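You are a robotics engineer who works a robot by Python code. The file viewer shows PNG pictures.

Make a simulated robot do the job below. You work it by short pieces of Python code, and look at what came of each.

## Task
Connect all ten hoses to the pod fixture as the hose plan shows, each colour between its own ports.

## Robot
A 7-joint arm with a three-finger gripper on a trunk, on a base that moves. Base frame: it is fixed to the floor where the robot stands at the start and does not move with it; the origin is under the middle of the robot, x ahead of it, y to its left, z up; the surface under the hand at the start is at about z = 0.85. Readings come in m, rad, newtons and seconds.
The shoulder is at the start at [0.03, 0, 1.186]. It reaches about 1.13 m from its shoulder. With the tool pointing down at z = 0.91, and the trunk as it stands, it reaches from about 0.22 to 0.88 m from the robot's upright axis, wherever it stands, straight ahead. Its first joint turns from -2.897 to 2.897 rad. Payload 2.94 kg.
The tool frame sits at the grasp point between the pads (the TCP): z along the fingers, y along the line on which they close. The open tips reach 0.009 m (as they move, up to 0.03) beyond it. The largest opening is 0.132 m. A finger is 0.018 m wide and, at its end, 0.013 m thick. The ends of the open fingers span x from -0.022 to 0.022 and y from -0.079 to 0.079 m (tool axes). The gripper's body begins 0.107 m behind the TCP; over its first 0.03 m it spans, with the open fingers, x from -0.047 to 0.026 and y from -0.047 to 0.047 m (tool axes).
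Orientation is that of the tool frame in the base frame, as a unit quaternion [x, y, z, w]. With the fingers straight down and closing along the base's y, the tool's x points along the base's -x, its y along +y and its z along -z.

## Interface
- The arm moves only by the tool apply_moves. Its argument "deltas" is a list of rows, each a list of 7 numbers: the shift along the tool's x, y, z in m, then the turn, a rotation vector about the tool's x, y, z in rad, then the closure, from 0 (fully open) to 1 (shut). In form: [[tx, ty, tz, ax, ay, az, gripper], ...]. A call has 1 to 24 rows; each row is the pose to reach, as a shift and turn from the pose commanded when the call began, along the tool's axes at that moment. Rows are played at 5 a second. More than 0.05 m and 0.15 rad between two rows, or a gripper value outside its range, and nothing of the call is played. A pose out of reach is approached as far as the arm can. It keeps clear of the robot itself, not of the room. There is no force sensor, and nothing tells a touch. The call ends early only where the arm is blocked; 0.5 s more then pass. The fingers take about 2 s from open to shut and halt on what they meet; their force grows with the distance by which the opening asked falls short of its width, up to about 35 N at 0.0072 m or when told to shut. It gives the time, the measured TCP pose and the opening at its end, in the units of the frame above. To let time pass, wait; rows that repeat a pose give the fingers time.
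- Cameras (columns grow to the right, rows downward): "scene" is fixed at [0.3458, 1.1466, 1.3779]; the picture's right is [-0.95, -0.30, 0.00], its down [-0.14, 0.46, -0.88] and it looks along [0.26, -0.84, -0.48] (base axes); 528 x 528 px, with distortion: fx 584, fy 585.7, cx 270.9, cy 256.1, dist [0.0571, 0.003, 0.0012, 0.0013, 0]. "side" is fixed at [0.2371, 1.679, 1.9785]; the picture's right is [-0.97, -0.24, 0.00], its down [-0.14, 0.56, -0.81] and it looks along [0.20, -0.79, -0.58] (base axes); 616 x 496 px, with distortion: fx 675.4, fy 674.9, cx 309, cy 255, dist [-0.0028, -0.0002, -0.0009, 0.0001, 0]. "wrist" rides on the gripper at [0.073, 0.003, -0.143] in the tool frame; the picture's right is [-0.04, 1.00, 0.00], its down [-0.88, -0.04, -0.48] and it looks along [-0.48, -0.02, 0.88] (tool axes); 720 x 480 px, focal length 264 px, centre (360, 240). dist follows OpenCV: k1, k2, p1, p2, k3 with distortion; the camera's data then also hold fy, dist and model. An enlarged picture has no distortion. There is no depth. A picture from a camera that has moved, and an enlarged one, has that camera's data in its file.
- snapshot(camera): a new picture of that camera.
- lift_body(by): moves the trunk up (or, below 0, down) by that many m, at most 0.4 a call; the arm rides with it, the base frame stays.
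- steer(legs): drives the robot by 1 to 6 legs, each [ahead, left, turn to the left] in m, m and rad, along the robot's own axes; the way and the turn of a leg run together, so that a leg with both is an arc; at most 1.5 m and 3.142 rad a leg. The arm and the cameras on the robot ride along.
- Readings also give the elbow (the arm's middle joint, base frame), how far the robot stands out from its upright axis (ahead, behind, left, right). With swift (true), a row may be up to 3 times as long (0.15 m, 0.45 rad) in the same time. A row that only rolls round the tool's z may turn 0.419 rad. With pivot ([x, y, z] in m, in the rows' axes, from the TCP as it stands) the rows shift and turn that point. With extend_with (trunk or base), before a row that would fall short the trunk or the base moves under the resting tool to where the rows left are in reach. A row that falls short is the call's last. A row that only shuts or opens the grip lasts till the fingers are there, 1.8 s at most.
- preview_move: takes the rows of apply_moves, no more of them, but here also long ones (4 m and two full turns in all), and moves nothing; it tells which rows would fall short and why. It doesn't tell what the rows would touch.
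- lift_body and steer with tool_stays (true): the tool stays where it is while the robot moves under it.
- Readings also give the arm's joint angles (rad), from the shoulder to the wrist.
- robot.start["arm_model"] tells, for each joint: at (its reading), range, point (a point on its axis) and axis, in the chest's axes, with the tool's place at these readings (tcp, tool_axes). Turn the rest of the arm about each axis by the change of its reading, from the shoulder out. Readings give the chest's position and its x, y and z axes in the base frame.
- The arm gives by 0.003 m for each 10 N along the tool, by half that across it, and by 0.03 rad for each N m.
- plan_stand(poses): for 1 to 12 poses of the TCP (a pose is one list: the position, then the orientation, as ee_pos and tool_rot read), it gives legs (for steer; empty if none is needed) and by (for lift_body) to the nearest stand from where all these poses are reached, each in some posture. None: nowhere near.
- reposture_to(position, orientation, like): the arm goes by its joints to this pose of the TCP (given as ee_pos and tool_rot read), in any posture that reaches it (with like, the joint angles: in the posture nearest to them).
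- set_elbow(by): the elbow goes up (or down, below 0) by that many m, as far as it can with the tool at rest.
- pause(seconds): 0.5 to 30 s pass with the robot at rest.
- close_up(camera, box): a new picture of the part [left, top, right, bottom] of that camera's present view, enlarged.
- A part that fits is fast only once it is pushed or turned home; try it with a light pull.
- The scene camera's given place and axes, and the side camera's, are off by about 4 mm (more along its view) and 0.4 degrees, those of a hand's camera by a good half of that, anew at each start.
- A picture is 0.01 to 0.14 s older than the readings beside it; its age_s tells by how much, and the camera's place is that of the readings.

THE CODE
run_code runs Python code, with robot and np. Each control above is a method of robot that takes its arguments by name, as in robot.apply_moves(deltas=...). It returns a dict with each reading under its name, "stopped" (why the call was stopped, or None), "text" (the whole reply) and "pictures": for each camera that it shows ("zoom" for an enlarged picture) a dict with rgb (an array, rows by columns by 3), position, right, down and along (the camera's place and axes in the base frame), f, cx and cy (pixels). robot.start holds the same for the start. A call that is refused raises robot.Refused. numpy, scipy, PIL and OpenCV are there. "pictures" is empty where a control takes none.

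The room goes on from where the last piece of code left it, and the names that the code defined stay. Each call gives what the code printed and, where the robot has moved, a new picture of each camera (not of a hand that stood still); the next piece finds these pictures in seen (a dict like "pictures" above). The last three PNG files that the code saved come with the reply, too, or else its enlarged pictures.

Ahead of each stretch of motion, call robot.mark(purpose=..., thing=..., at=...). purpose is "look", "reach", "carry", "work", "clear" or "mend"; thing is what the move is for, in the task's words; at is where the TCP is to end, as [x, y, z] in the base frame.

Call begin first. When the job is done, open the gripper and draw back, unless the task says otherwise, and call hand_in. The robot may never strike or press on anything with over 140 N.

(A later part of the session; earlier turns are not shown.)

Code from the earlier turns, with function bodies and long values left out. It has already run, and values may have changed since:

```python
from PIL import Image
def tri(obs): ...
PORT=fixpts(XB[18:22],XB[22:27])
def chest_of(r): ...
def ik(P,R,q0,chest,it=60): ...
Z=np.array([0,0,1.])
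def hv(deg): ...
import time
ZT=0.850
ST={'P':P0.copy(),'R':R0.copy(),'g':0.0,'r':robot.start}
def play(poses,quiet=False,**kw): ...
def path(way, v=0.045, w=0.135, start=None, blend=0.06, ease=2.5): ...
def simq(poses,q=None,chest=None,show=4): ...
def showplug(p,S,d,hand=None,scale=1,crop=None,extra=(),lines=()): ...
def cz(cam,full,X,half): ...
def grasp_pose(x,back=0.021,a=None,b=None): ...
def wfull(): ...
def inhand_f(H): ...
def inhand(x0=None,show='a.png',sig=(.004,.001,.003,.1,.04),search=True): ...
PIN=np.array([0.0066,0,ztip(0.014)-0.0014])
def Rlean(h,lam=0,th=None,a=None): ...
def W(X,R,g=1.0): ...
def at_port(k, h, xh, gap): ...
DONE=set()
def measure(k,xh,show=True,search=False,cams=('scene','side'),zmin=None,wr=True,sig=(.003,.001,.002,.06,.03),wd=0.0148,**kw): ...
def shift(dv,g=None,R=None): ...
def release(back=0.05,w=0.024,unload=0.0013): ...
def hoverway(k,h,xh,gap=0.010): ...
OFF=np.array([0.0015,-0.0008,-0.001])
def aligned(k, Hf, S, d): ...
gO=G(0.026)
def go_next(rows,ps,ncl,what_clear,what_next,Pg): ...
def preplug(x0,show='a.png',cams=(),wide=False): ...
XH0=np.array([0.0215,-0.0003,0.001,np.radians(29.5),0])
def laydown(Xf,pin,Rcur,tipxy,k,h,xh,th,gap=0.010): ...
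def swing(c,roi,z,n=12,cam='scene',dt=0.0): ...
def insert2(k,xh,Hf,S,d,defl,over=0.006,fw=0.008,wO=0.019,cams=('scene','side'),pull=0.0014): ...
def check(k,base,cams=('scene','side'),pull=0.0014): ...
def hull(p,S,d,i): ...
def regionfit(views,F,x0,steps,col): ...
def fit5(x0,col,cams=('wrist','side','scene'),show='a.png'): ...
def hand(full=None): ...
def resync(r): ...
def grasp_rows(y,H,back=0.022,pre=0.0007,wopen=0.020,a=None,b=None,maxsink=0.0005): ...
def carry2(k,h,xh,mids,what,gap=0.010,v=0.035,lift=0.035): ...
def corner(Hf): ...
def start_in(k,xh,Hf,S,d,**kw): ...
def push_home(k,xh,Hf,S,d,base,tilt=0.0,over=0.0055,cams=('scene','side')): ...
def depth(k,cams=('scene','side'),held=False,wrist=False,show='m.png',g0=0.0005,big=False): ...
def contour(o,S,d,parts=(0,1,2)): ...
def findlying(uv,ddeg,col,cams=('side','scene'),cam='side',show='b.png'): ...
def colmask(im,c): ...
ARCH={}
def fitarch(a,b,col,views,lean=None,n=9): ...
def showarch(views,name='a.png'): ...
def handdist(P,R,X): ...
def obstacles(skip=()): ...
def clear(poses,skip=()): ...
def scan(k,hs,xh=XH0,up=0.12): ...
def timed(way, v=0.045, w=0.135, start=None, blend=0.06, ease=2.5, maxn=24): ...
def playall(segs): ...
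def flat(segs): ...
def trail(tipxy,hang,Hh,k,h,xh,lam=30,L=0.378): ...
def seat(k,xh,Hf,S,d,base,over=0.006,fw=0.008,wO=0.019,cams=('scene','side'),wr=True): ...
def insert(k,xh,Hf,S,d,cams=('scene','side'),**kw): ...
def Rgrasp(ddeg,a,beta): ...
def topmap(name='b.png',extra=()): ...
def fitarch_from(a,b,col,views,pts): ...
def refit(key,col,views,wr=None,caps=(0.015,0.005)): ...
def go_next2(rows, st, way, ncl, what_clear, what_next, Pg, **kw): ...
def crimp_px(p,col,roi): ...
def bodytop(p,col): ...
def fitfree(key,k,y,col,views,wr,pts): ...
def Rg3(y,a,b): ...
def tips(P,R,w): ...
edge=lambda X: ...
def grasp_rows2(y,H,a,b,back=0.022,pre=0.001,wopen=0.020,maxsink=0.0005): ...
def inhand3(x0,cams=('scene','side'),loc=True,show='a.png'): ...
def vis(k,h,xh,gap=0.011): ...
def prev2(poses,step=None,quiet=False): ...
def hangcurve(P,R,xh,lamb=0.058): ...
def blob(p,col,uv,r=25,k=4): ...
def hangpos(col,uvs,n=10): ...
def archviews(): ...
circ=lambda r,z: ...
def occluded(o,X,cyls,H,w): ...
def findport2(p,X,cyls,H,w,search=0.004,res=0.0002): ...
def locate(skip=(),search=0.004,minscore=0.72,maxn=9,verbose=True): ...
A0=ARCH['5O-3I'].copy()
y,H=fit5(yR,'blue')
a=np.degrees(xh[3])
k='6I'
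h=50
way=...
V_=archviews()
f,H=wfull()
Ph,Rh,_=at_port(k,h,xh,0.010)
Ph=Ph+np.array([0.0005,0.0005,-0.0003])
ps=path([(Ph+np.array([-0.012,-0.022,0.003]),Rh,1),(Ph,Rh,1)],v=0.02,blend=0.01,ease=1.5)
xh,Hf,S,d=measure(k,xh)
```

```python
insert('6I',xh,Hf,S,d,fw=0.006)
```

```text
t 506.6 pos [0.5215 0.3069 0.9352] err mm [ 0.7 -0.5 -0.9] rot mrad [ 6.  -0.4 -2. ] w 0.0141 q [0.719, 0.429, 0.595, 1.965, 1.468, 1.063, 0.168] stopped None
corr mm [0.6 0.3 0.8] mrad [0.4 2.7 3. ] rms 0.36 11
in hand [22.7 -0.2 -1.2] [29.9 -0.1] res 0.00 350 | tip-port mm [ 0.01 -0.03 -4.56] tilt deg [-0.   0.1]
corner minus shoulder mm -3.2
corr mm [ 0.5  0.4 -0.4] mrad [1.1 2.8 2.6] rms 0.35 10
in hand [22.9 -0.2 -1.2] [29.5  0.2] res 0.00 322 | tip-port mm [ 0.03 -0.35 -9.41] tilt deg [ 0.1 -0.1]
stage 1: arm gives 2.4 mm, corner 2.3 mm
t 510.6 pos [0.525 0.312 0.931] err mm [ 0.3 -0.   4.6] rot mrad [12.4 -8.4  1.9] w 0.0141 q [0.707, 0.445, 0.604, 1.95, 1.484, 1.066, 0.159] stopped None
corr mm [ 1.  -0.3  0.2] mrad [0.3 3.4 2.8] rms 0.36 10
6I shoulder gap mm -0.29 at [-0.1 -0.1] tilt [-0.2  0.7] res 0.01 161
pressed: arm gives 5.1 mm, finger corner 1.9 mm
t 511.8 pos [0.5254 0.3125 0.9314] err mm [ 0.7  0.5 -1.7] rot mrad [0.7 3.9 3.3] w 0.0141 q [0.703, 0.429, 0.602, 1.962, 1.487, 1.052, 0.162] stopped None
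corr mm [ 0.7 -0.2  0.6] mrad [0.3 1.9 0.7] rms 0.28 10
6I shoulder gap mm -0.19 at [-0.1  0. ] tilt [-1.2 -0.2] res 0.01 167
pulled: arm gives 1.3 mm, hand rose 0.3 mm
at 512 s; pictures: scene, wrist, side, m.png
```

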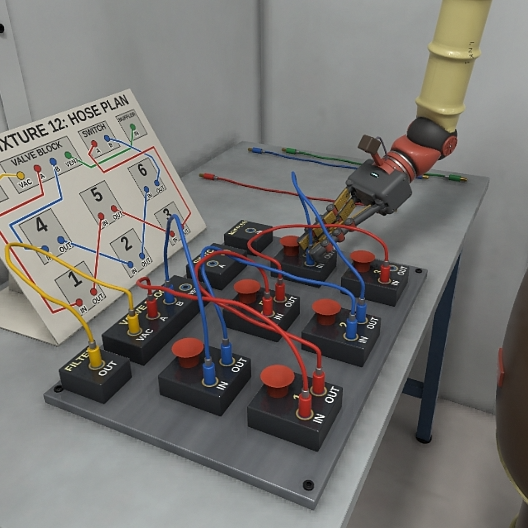

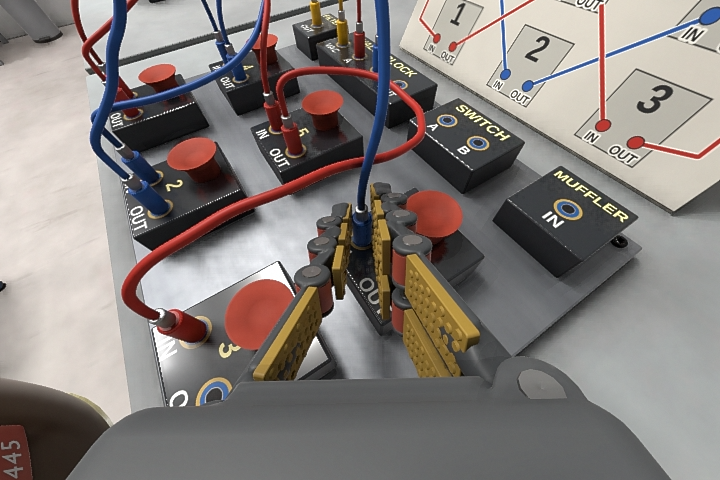

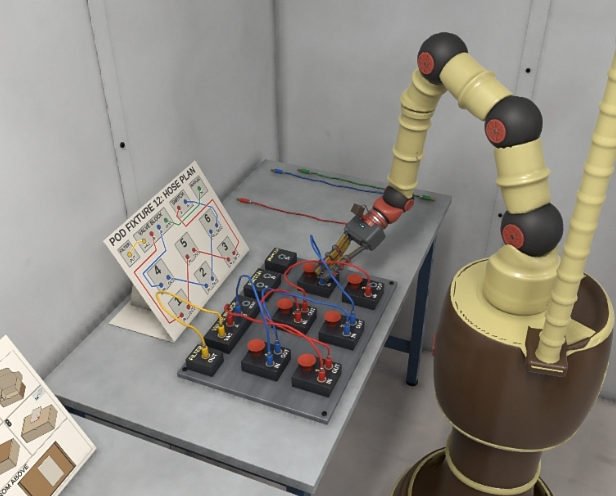

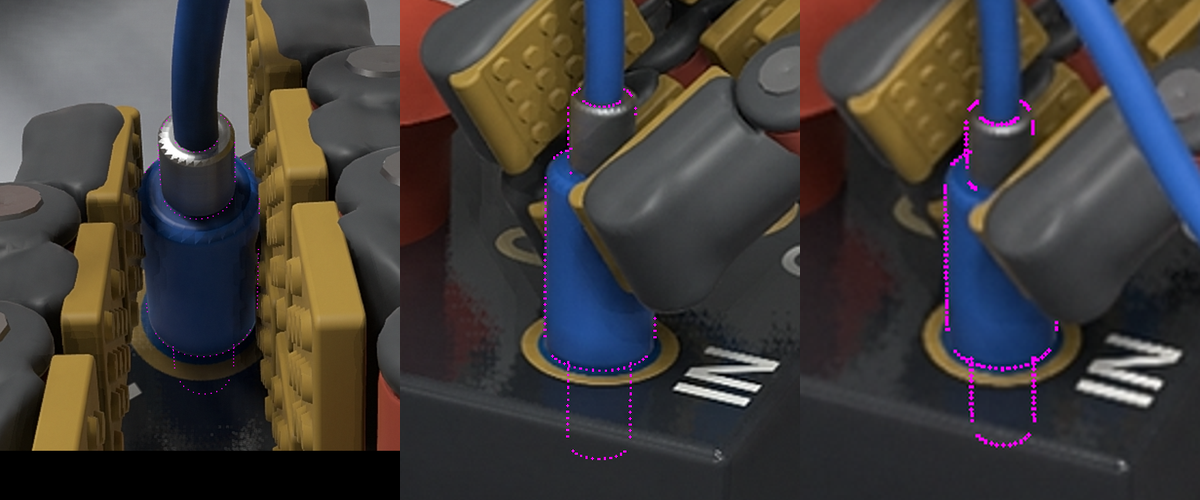

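```python
DONE.add('6I')
V_=archviews(); f,H=wfull()
fitarch_from('2O','6I','blue',V_,[(0.44,0.45,0.98),(0.48,0.42,1.03),(0.52,0.385,1.08),(0.545,0.345,1.05),(0.54,0.328,0.985)]); refit('2O-6I','blue',V_,f); refit('5O-3I','red',V_,f)
print(ARCH['2O-6I'][::6]); showarch(V_); topmap()
scan('SA',[85,95,105,115]); scan('SB',[85,95,105,115])
ch=chest_of(ST['r']); q0=np.array(ST['r']['joint angles'])
for dy in(-0.30,-0.36):
    ch2=(ch[0]+[0,dy,0],ch[1]); print('dy',dy); qs=np.array([0.2,0.5,0.8,1.0,0.5,1.0,0.5])
    for nm,(P,R) in dict(red=grasp_pose(np.array([0.884,-0.085,np.radians(-8)]),0.022),blue=grasp_pose(np.array([0.84,-0.295,np.radians(-8)]),0.022),hang=W((0.55,0.14,1.24),Rlean(100,30,240))[:2],hang2=W((0.55,0.14,1.24),Rlean(95,22,240))[:2],SA=at_port('SA',100,XH0,-0.0145)[:2],SB=at_port('SB',100,XH0,-0.0145)[:2],VENT=at_port('VENT',112,XH0,-0.0145)[:2],O3=at_port('3O',80,XH0,-0.0145)[:2]).items():
        q,e=ik(P,R,qs,ch2,it=200); print(nm,np.round(q,2),'%.3f'%e)
```

```text
2O 6I cost 29 top [0.5465 0.4015 1.075 ] xmax [0.5567 0.3572 1.0556]
2O-6I cost 19 top [0.547  0.3972 1.0694]
5O-3I cost 42 top [0.4655 0.3369 0.9766]
[[0.4291 0.4614 0.9335]
 [0.4429 0.4562 0.9699]
 [0.47   0.4488 0.999 ]
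 [0.4953 0.4418 1.0279]
 [0.5196 0.4288 1.0557]
 [0.544  0.4029 1.0689]
 [0.5562 0.3671 1.0637]
 [0.5579 0.3387 1.0381]
 [0.5497 0.3242 1.0035]
 [0.5387 0.3231 0.9652]]
SA 85 seat {} | from above {}
SA 95 seat {} | from above {}
SA 105 seat {} | from above {}
SA 115 seat {} | from above {}
SB 85 seat {} | from above {}
SB 95 seat {} | from above {}
SB 105 seat {} | from above {}
SB 115 seat {} | from above {}
dy -0.3
red [ 0.32  0.61  0.95  0.68  0.66  0.49 -0.64] 0.000
blue [ 0.61  0.82  0.79  0.53  0.66  0.72 -0.85] 0.000
hang [0.46 0.13 0.81 1.36 1.13 1.88 0.41] 0.000
hang2 [0.47 0.06 0.8  1.41 1.1  1.79 0.55] 0.000
SA [-0.03  0.7   0.77  0.95  1.12  1.28  0.75] 0.000
SB [0.04 0.68 0.78 0.97 1.08 1.31 0.72] 0.000
VENT [-0.15  0.92  0.61  0.74  1.03  1.41  0.86] 0.000
O3 [ 0.17 -0.16  1.34  1.78  1.47  1.06  0.21] 0.000
dy -0.36
red [ 0.24  0.56  0.99  0.72  0.64  0.43 -0.57] 0.000
blue [ 0.54  0.69  0.89  0.61  0.69  0.64 -0.84] 0.000
hang [0.36 0.07 0.84 1.42 1.19 1.8  0.42] 0.000
hang2 [ 0.37 -0.01  0.83  1.47  1.17  1.71  0.56] 0.000
SA [-0.11  0.71  0.77  0.93  1.17  1.23  0.78] 0.000
SB [-0.05  0.68  0.79  0.96  1.14  1.26  0.75] 0.000
VENT [-0.23  0.96  0.58  0.69  1.07  1.37  0.91] 0.000
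O3 [-0.03 -0.2   1.38  1.76  1.66  1.03  0.22] 0.000
at 512 s; pictures: a.png, b.png
```

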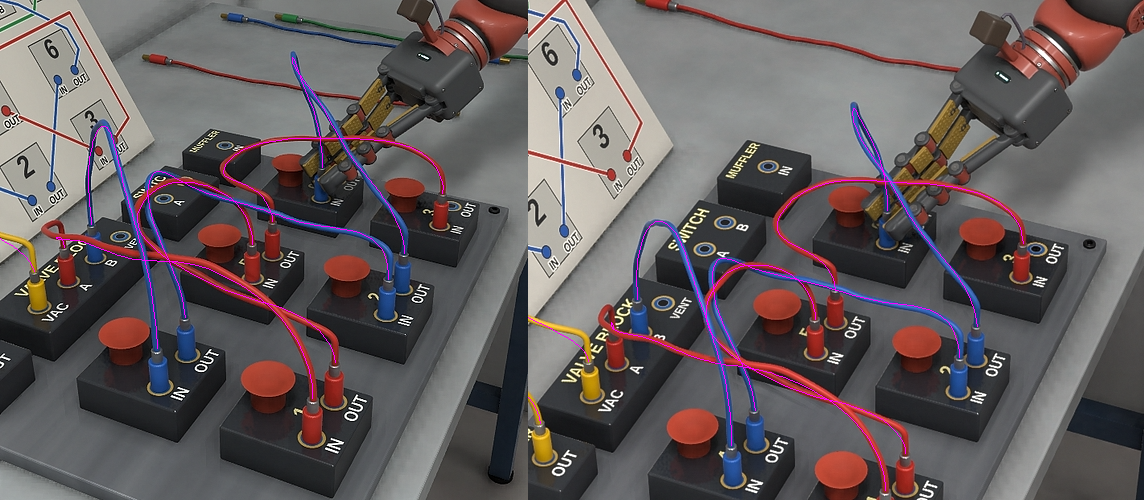

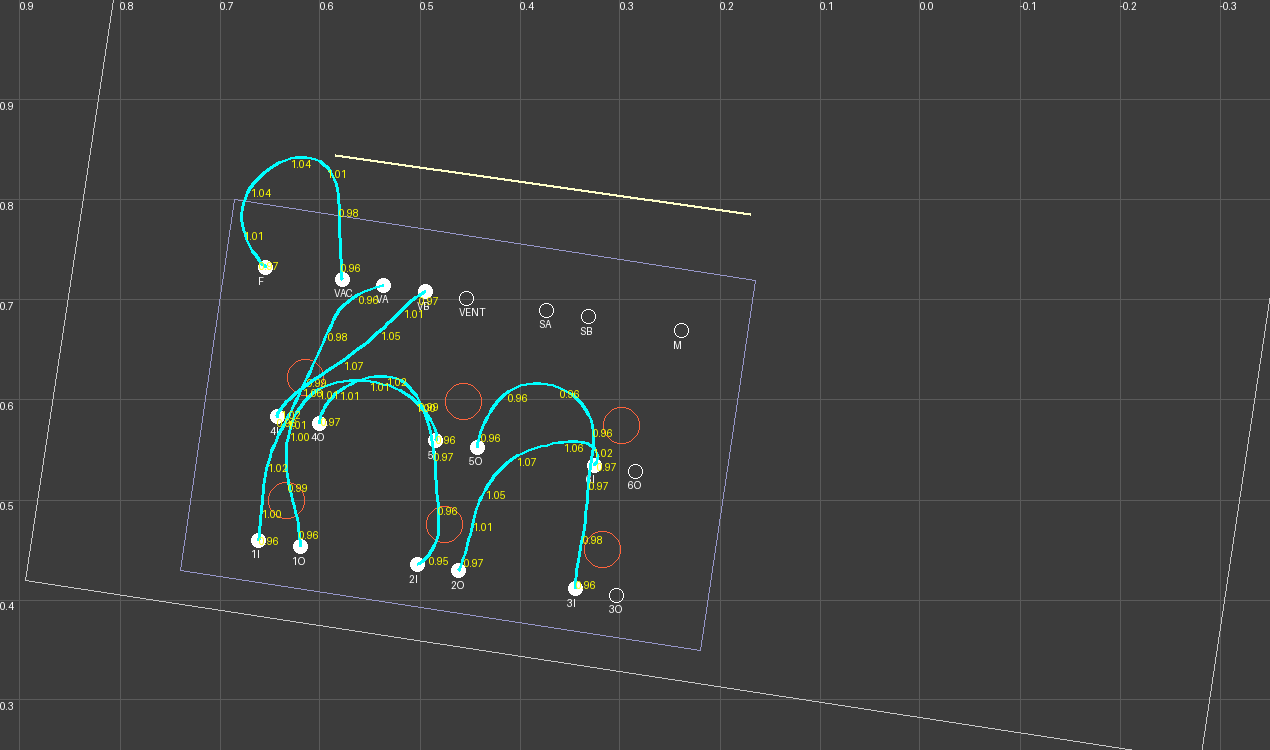

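```python
yR=findlying((245,201),-8,'red'); Pg,Rg=grasp_pose(yR[:3],0.022)
rows,st,wb=release(unload=ST['pull'],back=0.05,w=0.020)
way=[wb,W((0.53,0.235,1.0),Rlean(62,14),gO),W((0.61,0.22,1.06),Rlean(88,36),gO)]
ps=path(way,start=st,v=0.04,w=0.125); print(len(ps),clear(ps[1:],skip=('6I',))); assert 'every row' in prev2(ps)
for i in range(4): print(clear(ps[i:i+1],skip=('6I',)))
```

```text
plug [ 0.8855 -0.0819] -9.5 table dz 0.4 mm, incline 0.6 deg res 0.00 337
12 {'2O-6I': 4, '5O-3I': 10, 'cups': 15}
every row is in reach
{'2O-6I': 0, 'cups': 5, '5O-3I': 12}
{'2O-6I': 4, '5O-3I': 10, 'cups': 15}
{'5O-3I': 16, '2O-6I': 27, 'cups': 28}
{}
at 512 s; pictures: scene, wrist, side, b.png
```

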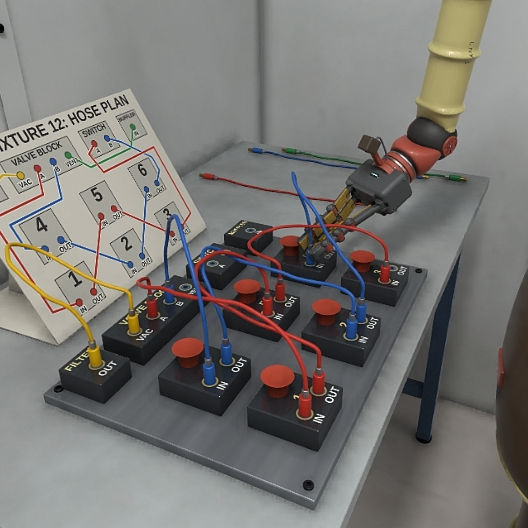

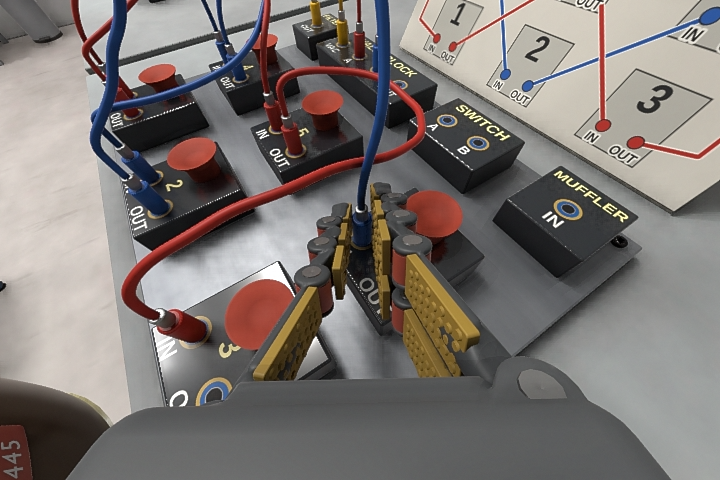

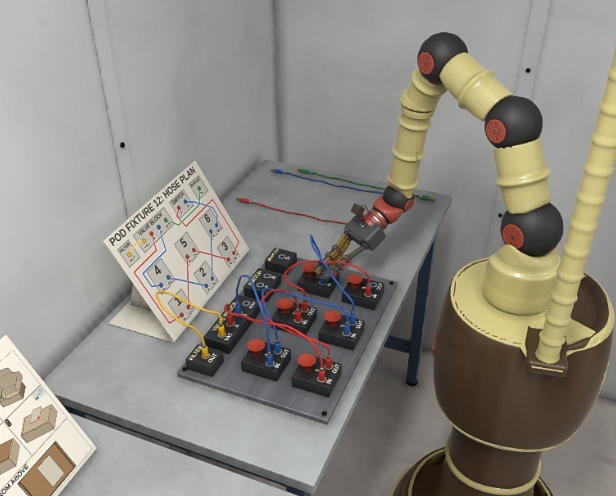

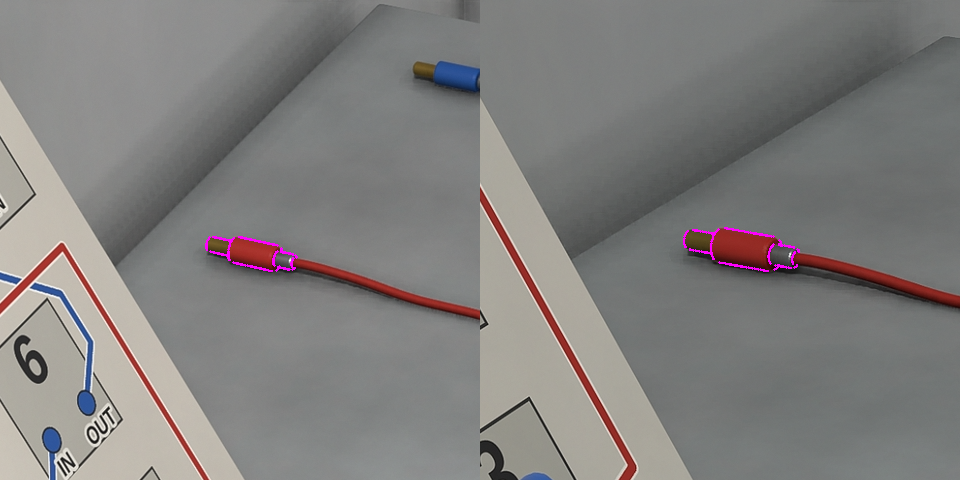

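```python
robot.mark(purpose='clear',thing='blue hose at pod 6 IN',at=[float(v) for v in ps[-1][0]]); play(rows+ps)
robot.mark(purpose='reach',thing='red hose',at=[float(v) for v in Pg])
r=robot.steer(legs=[[0,-0.32,0]]); print(r['text'][:600]); resync(r); print(ST['P'],chest_of(r))
way=[W((0.74,-0.10,1.03),Rlean(140,70),gO),(Pg-0.11*Rg[:,2],Rg,gO),(Pg-0.04*Rg[:,2],Rg,gO)]
ps=path(way,w=0.125); print(len(ps)); simq(ps); prev2(ps)
```

```text
t 516.3 pos [0.6105 0.2026 1.08  ] err mm [ 1.1 -0.9 -0.9] rot mrad [ 3.1 -0.7 -2.8] w 0.0255 q [0.515, 0.456, 0.185, 1.578, 0.41, 1.154, 0.883] stopped None
clock: 518.7
ee_pos: [0.6106, -0.1147, 1.0798]
tool_rot: [0.705, 0.678, 0.149, -0.145]
grip_width: 0.0255
joint angles: [0.511, 0.452, 0.185, 1.58, 0.41, 1.152, 0.885]
elbow: [0.2908, -0.0504, 1.5456]
trunk travel left (down, up): [-0.253, 0.287]
robot x, y, heading: [0.0302, 0.0773, 0.001]
stands out: [0.637, 0.271, 0.273, 0.369]
chest position: [0.0355, 0.0792, 1.1889]
chest axes: [[1.0, 0.0003, -0.0047], [-0.0003, 1.0, 0.0], [0.0047, 0.0, 1.0]]
[ 0.6098 -0.1161  1.0793] (array([0.0355, 0.0792, 1.1889]), array([[ 1.    , -0.0003,  0.0047],
       [ 0.0003,  1.    ,  0.    ],
       [-0.0047,  0.    ,  1.    ]]))
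18
0 [ 0.6128 -0.1157  1.0788] [0.5  0.47 0.18 1.56 0.4  1.15 0.88] 
4 [ 0.6669 -0.1097  1.0695] [0.37 0.51 0.17 1.49 0.19 1.04 0.73] 
8 [ 0.7269 -0.1029  1.0591] [ 0.25  0.54  0.18  1.44 -0.04  0.87  0.57] 
12 [ 0.7814 -0.0994  1.0093] [ 0.28  0.55  0.26  1.49  0.24  0.47 -0.04] 
16 [ 0.8428 -0.0909  0.9231] [ 0.31  0.69  0.42  1.29  0.88  0.36 -0.85] 
17 [ 0.8474 -0.0899  0.9157] [ 0.3   0.71  0.42  1.27  0.88  0.36 -0.85] 
every row is in reach
at 519 s; pictures: scene, wrist, side
```

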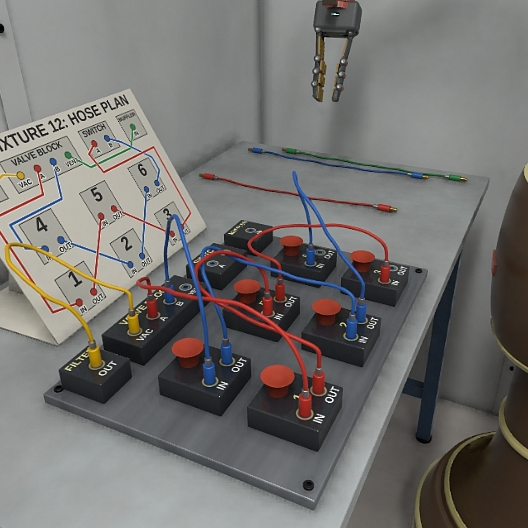

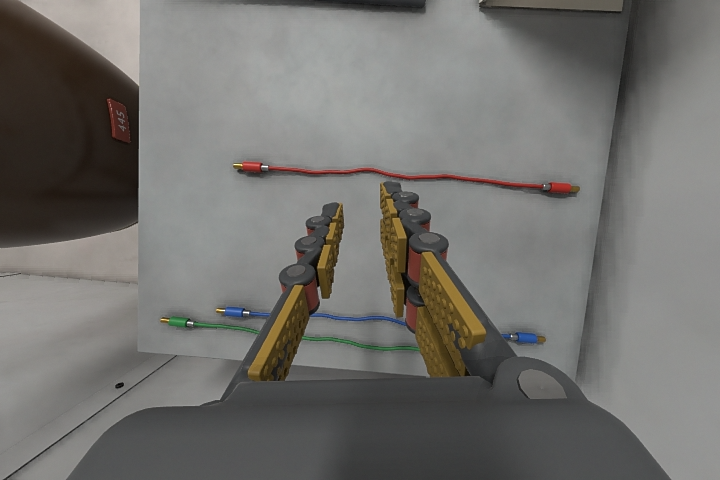

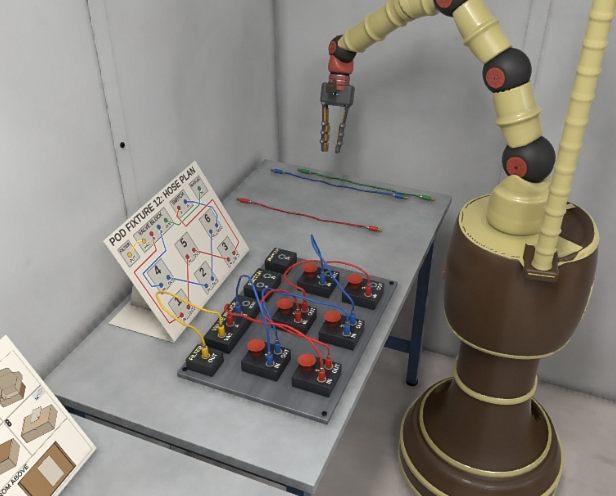

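```python
play(ps); y,H=fit5(yR,'red',cams=('wrist','side'))
```

```text
t 523.3 pos [ 0.8488 -0.0917  0.916 ] err mm [ 1.4 -1.8  0.3] rot mrad [ 0.4 -1.1 -0.5] w 0.0255 q [0.304, 0.67, 0.464, 1.258, 0.876, 0.361, -0.846] stopped None
plug [ 0.8877 -0.0855] -8.8 table dz -0.5 mm, incline -0.5 deg res 0.07 159
at 523 s; pictures: scene, wrist, side, a.png
```

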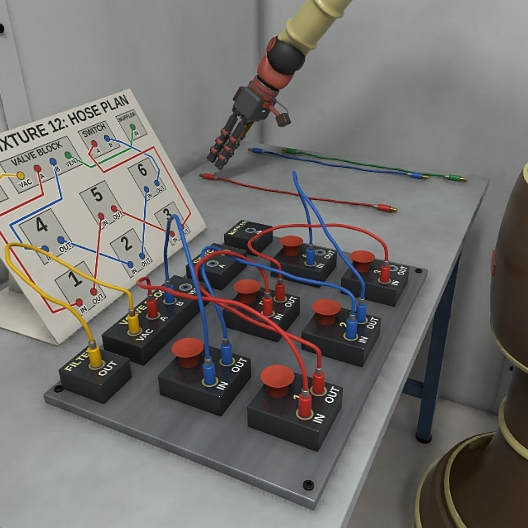

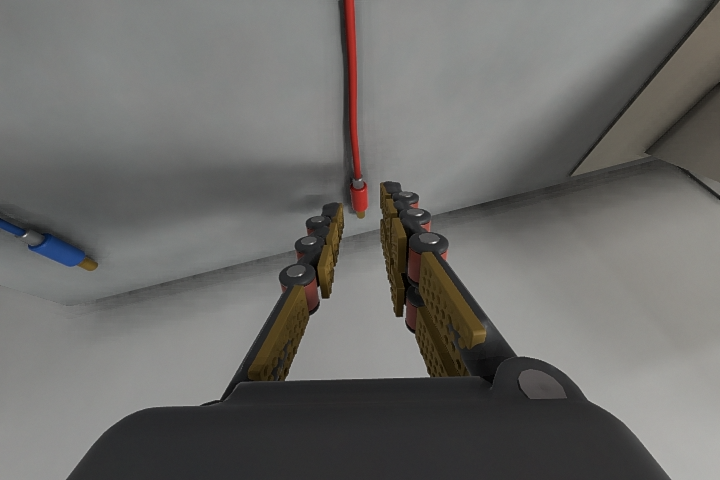

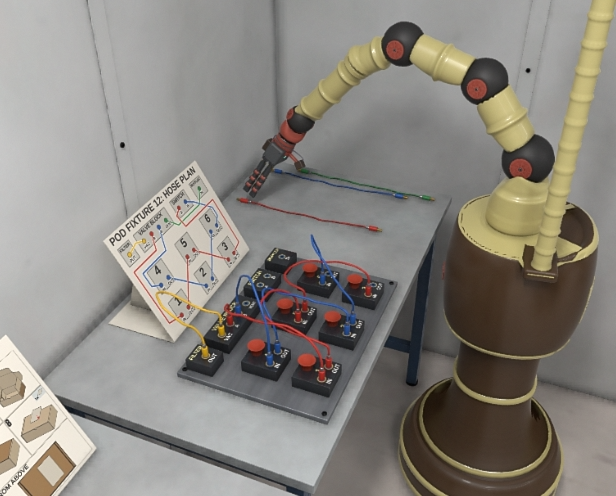

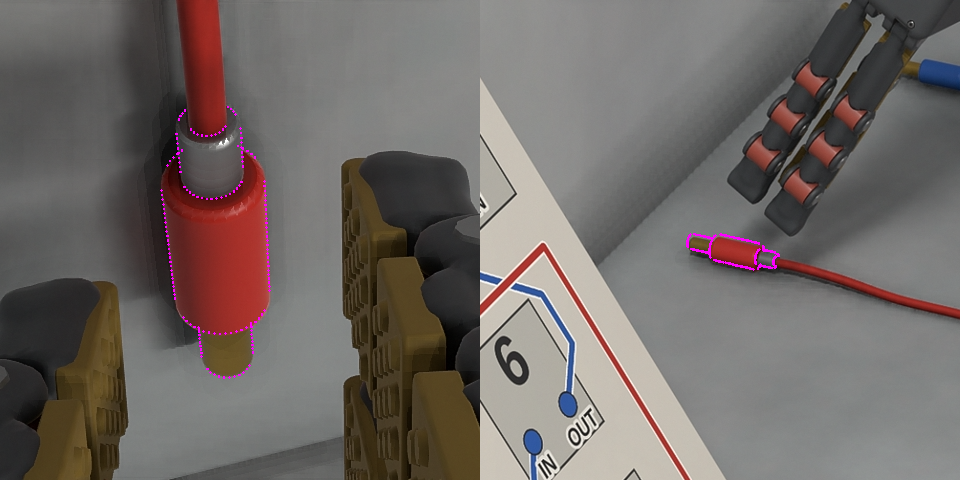

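```python
fit5.ztab=min(fit5.ztab,ZT+0.0004)
play(grasp_rows(y,H,back=0.022,pre=0.0015)); xh,H,vw=inhand(XH0)
showplug(vw,*inhand_f(H)(xh),hand=(H[0],H[1],0.0148,0.026)).crop((120,0,600,480)).save('a.png')
a=np.degrees(xh[3]); k='SA'; h=100; T=PORT[k]+0.375*hv(-116); print(T)
way=[(ST['P']-0.05*ST['R'][:,2],ST['R'],1),W((0.76,-0.065,1.07),Rlean(160,72,170,a=a)),W((0.64,-0.04,1.20),Rlean(128,46,178,a=a)),W((0.585,0.0,1.255),Rlean(106,36,210,a=a)),W((0.58,0.085,1.245),Rlean(100,34,240,a=a))]
segs=timed(way,v=0.036,w=0.12,ease=5); fl=flat(segs); print([len(s) for s in segs]); simq(fl,show=4); prev2(fl)
```

```text
room -1.0 sink -1.0 up 1.4
t 525.3 pos [ 0.8726 -0.0891  0.8826] err mm [ 1.6 -1.3  4. ] rot mrad [ 8.1 -3.6  4.3] w 0.0134 q [0.297, 0.78, 0.45, 1.155, 0.881, 0.375, -0.852] stopped None
in hand mm [20.55 -0.34  1.24] deg [29.7 -0.4] res 0.061 125 sd [0.8 0.  0.6 5.9 2.1]
[0.5253 0.0362 0.897 ]
[16, 16]
0 [ 0.8692 -0.0883  0.8815] [ 0.29  0.79  0.45  1.16  0.86  0.36 -0.83] 
4 [ 0.8281 -0.0891  0.9554] [ 0.3   0.65  0.37  1.34  0.66  0.43 -0.63] 
8 [ 0.7668 -0.0718  1.0813] [ 0.28  0.52  0.2   1.42  0.26  0.81 -0.19] 
12 [ 0.705  -0.0649  1.1545] [ 0.38  0.51  0.13  1.38  0.43  1.23 -0.15] 
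16 [ 0.6875 -0.0634  1.1729] [ 0.42  0.51  0.12  1.37  0.49  1.33 -0.12] 
20 [ 0.6473 -0.0587  1.2142] [ 0.49  0.51  0.1   1.38  0.62  1.56 -0.05] 
24 [ 0.6046 -0.0353  1.2463] [0.57 0.52 0.13 1.45 0.87 1.81 0.09] 
28 [0.5858 0.0337 1.245 ] [0.52 0.52 0.19 1.6  1.07 1.9  0.26] 
31 [0.5842 0.0591 1.2399] [0.49 0.53 0.21 1.63 1.12 1.92 0.31] 
every row is in reach
at 525 s; pictures: scene, wrist, side, a.png
```

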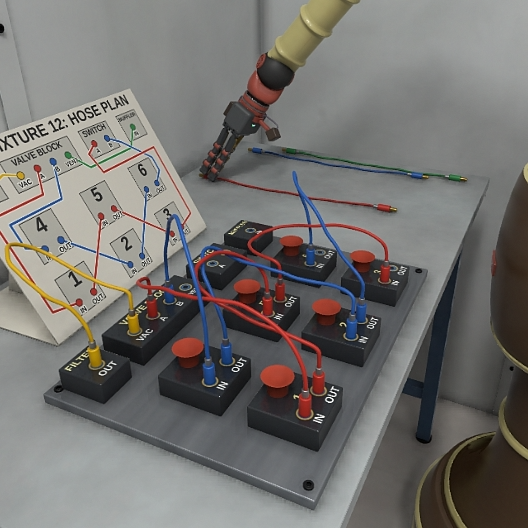

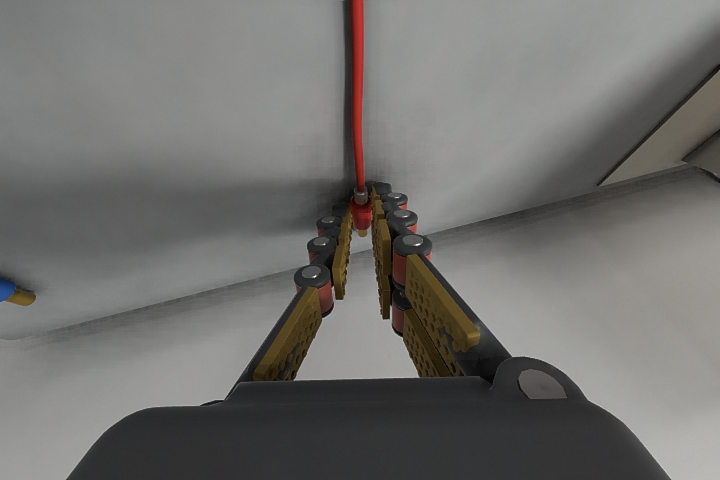

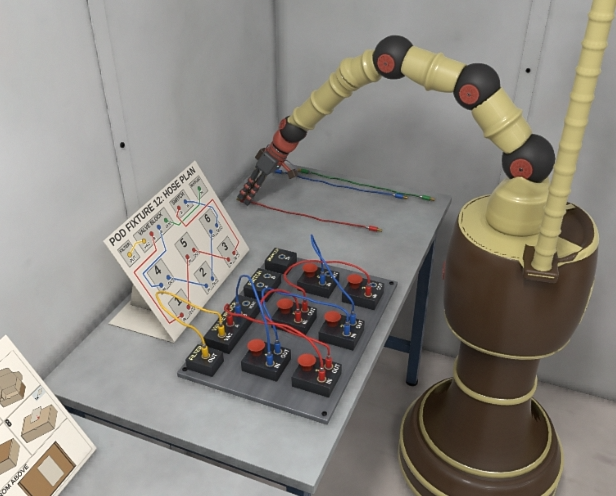

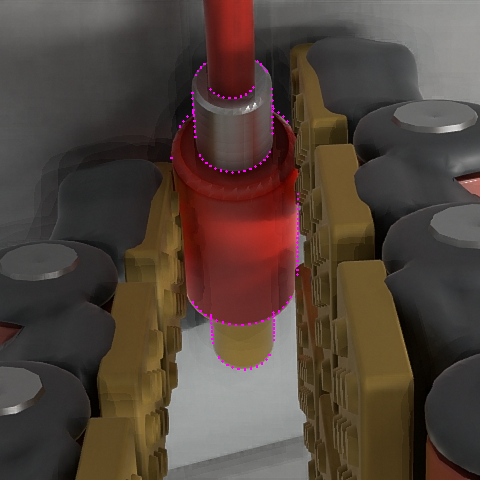

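```python
robot.mark(purpose='carry',thing='red hose to SWITCH A',at=[float(v) for v in at_port(k,h,xh,0.01)[0]])
playall(segs); time.sleep(2.5)
pinch=ST['P']+ST['R']@PIN; Xg=np.array([0.52,0.04,0.90])
def hangpics(Xg,n=2):
    ims=[]
    for i in range(n):
        zs=cz('scene',robot.snapshot(camera='scene')['pictures']['scene'],Xg,44); zd=cz('side',robot.snapshot(camera='side')['pictures']['side'],Xg,41); ims.append(np.hstack([zs['rgb'][:500],zd['rgb'][:500]]))
    Image.fromarray(np.vstack([ims[0],ims[-1]])).save('a.png'); return zs,zd
zs,zd=hangpics(Xg)
```

```text
t 528.9 pos [ 0.6901 -0.066   1.171 ] err mm [ 0.9 -2.4 -0. ] rot mrad [ 1.8 -5.3  2.4] w 0.0134 q [0.421, 0.482, 0.154, 1.354, 0.487, 1.332, -0.134] stopped None
t 532.5 pos [0.5855 0.0558 1.2414] err mm [ 1.3 -3.3  1.5] rot mrad [-0.8 -2.  -0.2] w 0.0134 q [0.492, 0.499, 0.255, 1.607, 1.121, 1.923, 0.312] stopped None
at 536 s; pictures: scene, wrist, side, a.png
```

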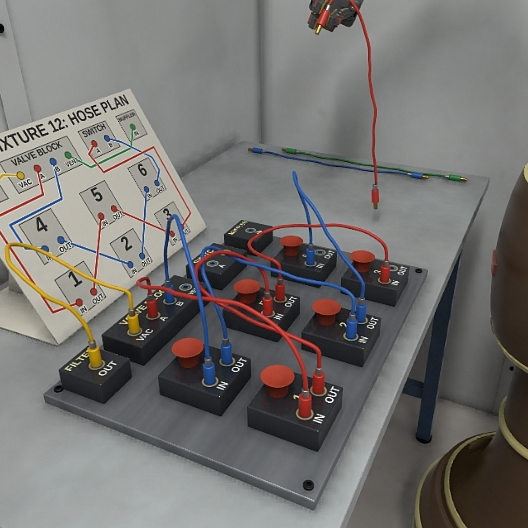

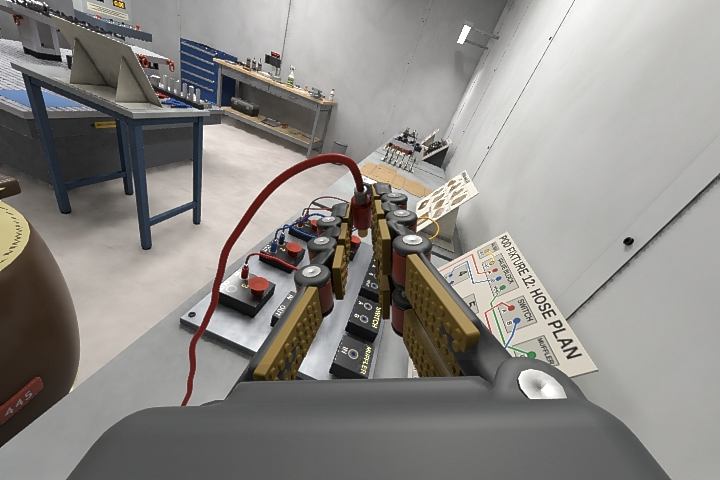

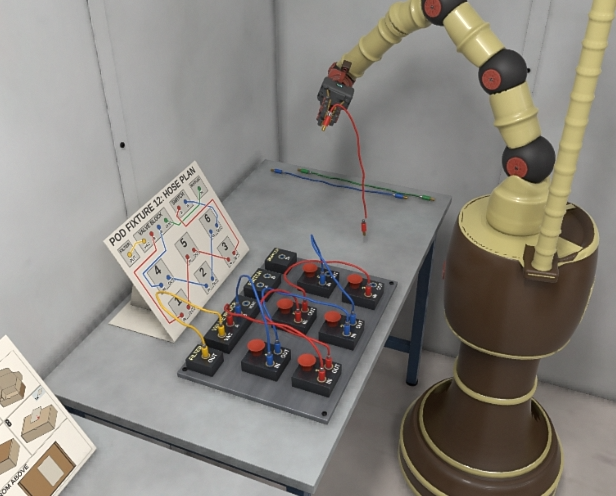

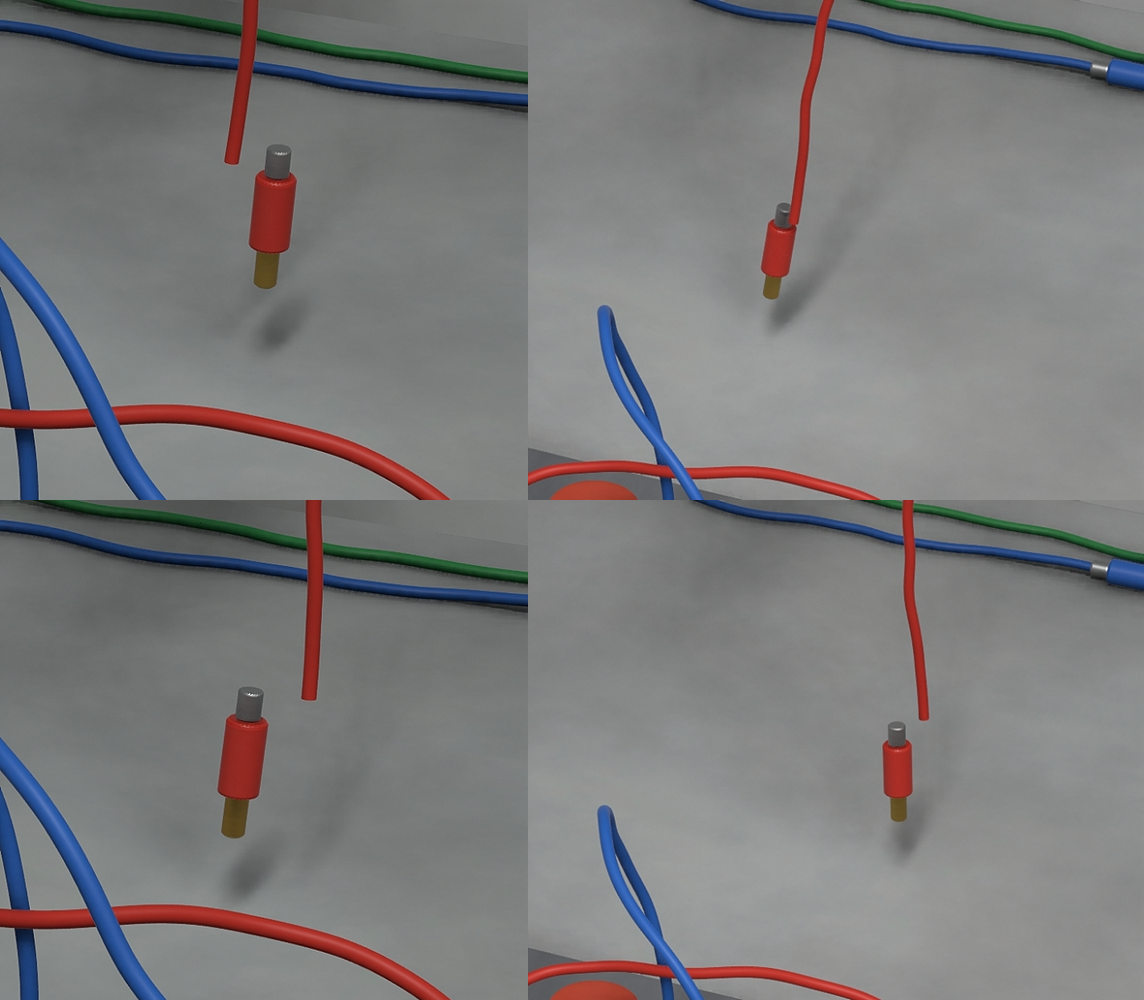

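```python
ST['r']=robot.pause(seconds=7); zs,zd=hangpics(Xg)
```

```text
at 547 s; pictures: scene, wrist, side, a.png
```

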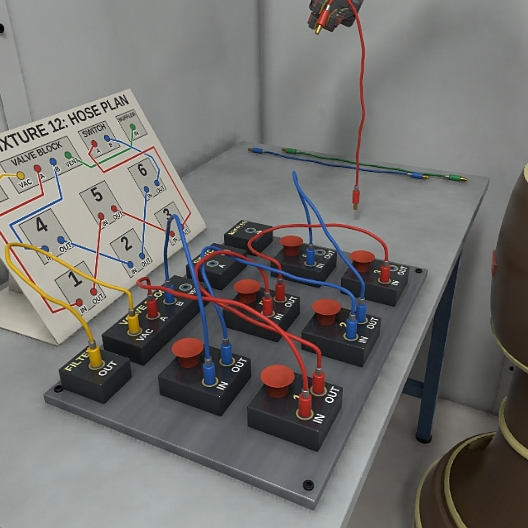

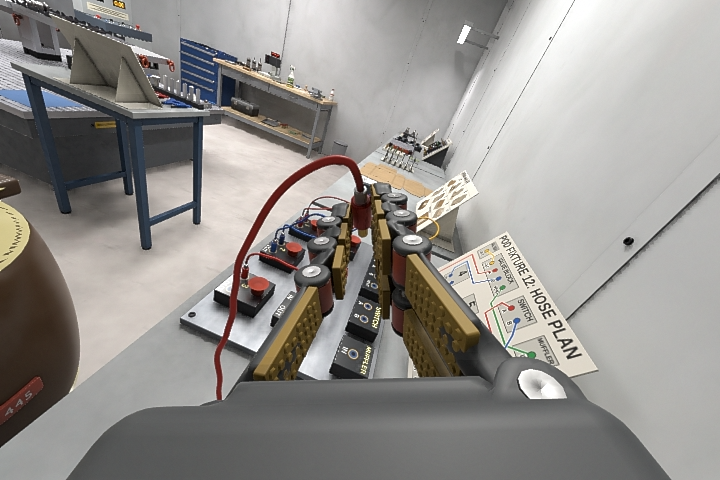

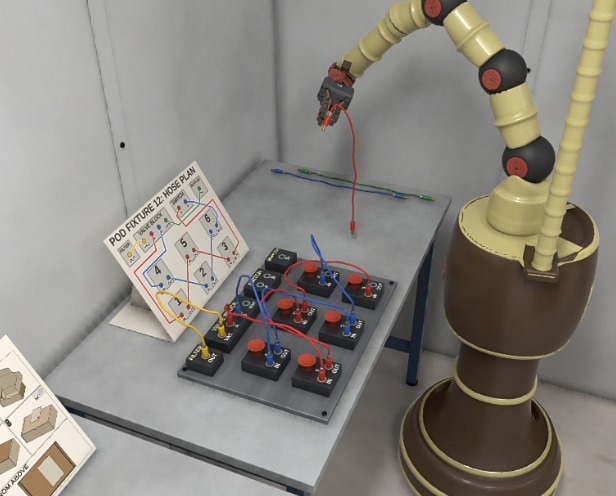

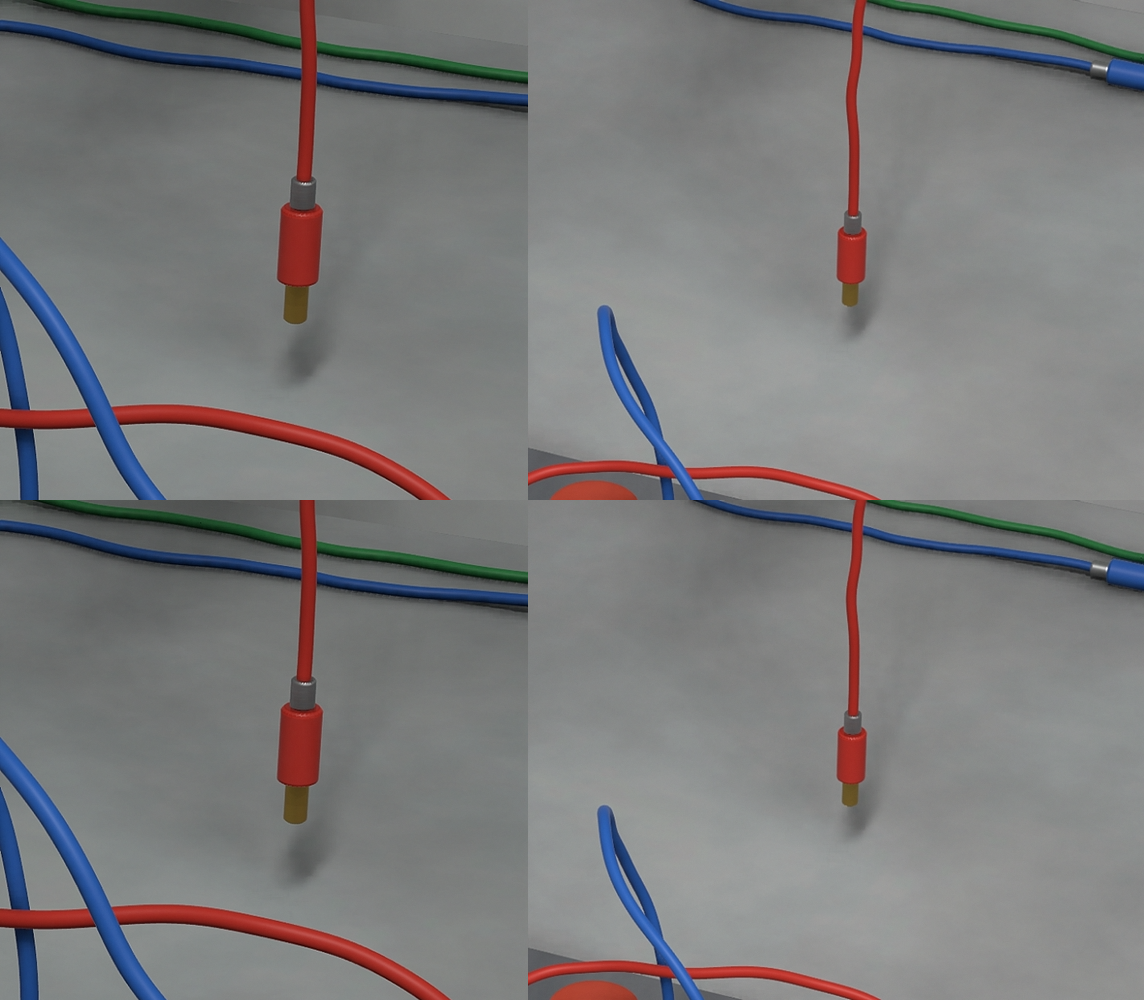

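```python
Xt,e2=tri([(zs,(296,320)),(zd,(322,303))]); print(Xt,e2,Xt-pinch)
def laypath(k,h,T,Xt,th,prof=((0.17,0.325,32),(0.27,0.262,26),(0.345,0.175,14)),v=0.031):
    pinch=ST['P']+ST['R']@PIN; T=np.r_[T[:2],ZT]; u=(PORT[k]-T)*[1,1,0]; u/=np.linalg.norm(u); a=np.degrees(xh[3])
    way=[W(pinch+(T-Xt)+u*0.012-Z*0.010,ST['R'])]+[W(T+u*D+Z*z,Rlean(h,l,th,a=a)) for D,z,l in prof]+hoverway(k,h,xh)
    for w_ in way: print(w_[0]+w_[1]@PIN)
    ps=path(way,v=v,blend=0.025,ease=2.5); print(len(ps)); simq(ps); prev2(ps); print(clear(ps),'board %.3f'%min(handdist(p,r,BRD).min() for p,r,g in ps)); return ps
BRD=np.array([[0.787+0.057*s+0.148*t,0.169+0.412*s-0.021*t,0.852+0.258*t] for s in np.linspace(0,1,25) for t in np.linspace(0,1,20)])
ps=laypath(k,h,PORT[k]+0.375*hv(-115),Xt,245)
```

```text
[0.5063 0.0598 0.8821] [5.314733803374487e-05, 5.31473380338005e-05] [-0.0737 -0.0252 -0.3629]
[0.61   0.0694 1.2029]
[0.6031 0.1874 1.175 ]
[0.6453 0.278  1.112 ]
[0.677 0.346 1.025]
[0.6917 0.3712 0.9714]
[0.6917 0.3712 0.9414]
19
0 [0.5874 0.0574 1.2353] [0.49 0.52 0.26 1.6  1.13 1.92 0.31] 
4 [0.6109 0.1001 1.1844] [0.41 0.59 0.28 1.57 1.16 1.84 0.29] 
8 [0.6271 0.2041 1.1412] [0.23 0.6  0.31 1.6  1.26 1.68 0.31] 
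12 [0.6654 0.2863 1.0673] [0.08 0.71 0.3  1.51 1.29 1.49 0.41] 
16 [0.6958 0.3453 0.9719] [-0.06  0.84  0.25  1.38  1.16  1.24  0.7 ] 
18 [0.6962 0.3459 0.9485] [-0.06  0.88  0.26  1.36  1.16  1.22  0.68] 
every row is in reach
{} board 0.094
at 547 s; pictures: scene, wrist, side
```

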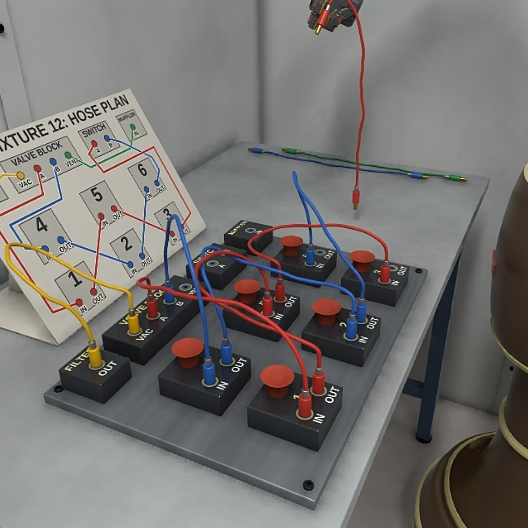

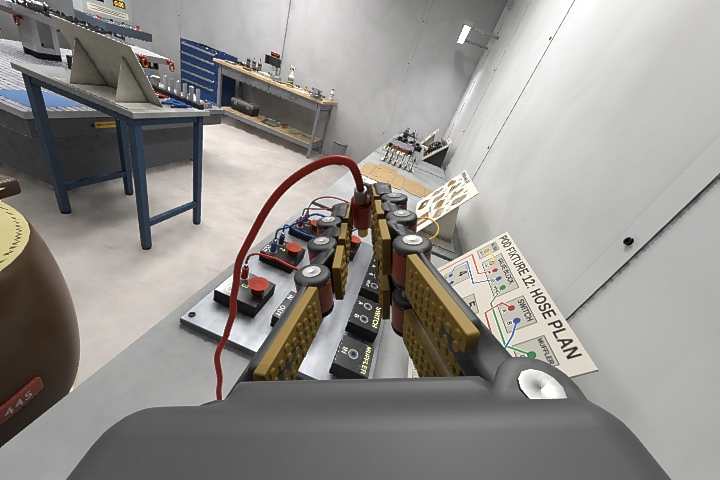

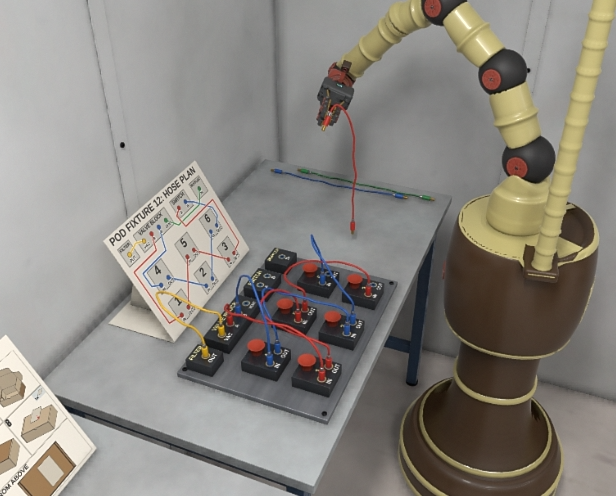

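```python
play(ps); xh,Hf,S,d=measure(k,xh)
```

```text
t 551.5 pos [0.6968 0.3434 0.9514] err mm [ 0.6 -2.5  2.9] rot mrad [ 2.7  0.7 -2.9] w 0.0134 q [-0.051, 0.85, 0.288, 1.36, 1.161, 1.23, 0.67] stopped None
SA [-1.  -0.2] 0.81 0.5; SB [-1.  -0.3] 0.79 0.6; VENT [-0.7  0.5] 0.96 1.0; 6O [-1.7 -0. ] 0.95 1.0; VB [-0.5  0.6] 0.9 0.5; 5O [-1.5  0.6] 0.85 0.5; 6I [-1.1 -0.1] 0.46 0.6; VA [0. 0.] 0.0 0.2; 5I [-1.6  1. ] 0.46 0.5; VAC [0. 0.] 0.0 0.2; 4O [-1.2  1.9] 0.87 0.6; 2O [-1.6  0.9] 0.88 0.6; 3I [-1.6  0.4] 0.48 0.6; F [0.4 2.4] 0.55 0.6; 2I [0. 0.] 0.0 0.6; 
corr mm [ 1.   0.6 -0.8] mrad [-1.5  0.8  2.6] rms 0.31 8
in hand [20.8 -0.3  1.2] [29.7  0.2] res 0.02 418 | tip-port mm [ 1.53 -2.26 12.04] tilt deg [0.6 0.1]
at 551 s; pictures: scene, wrist, side, m.png
```

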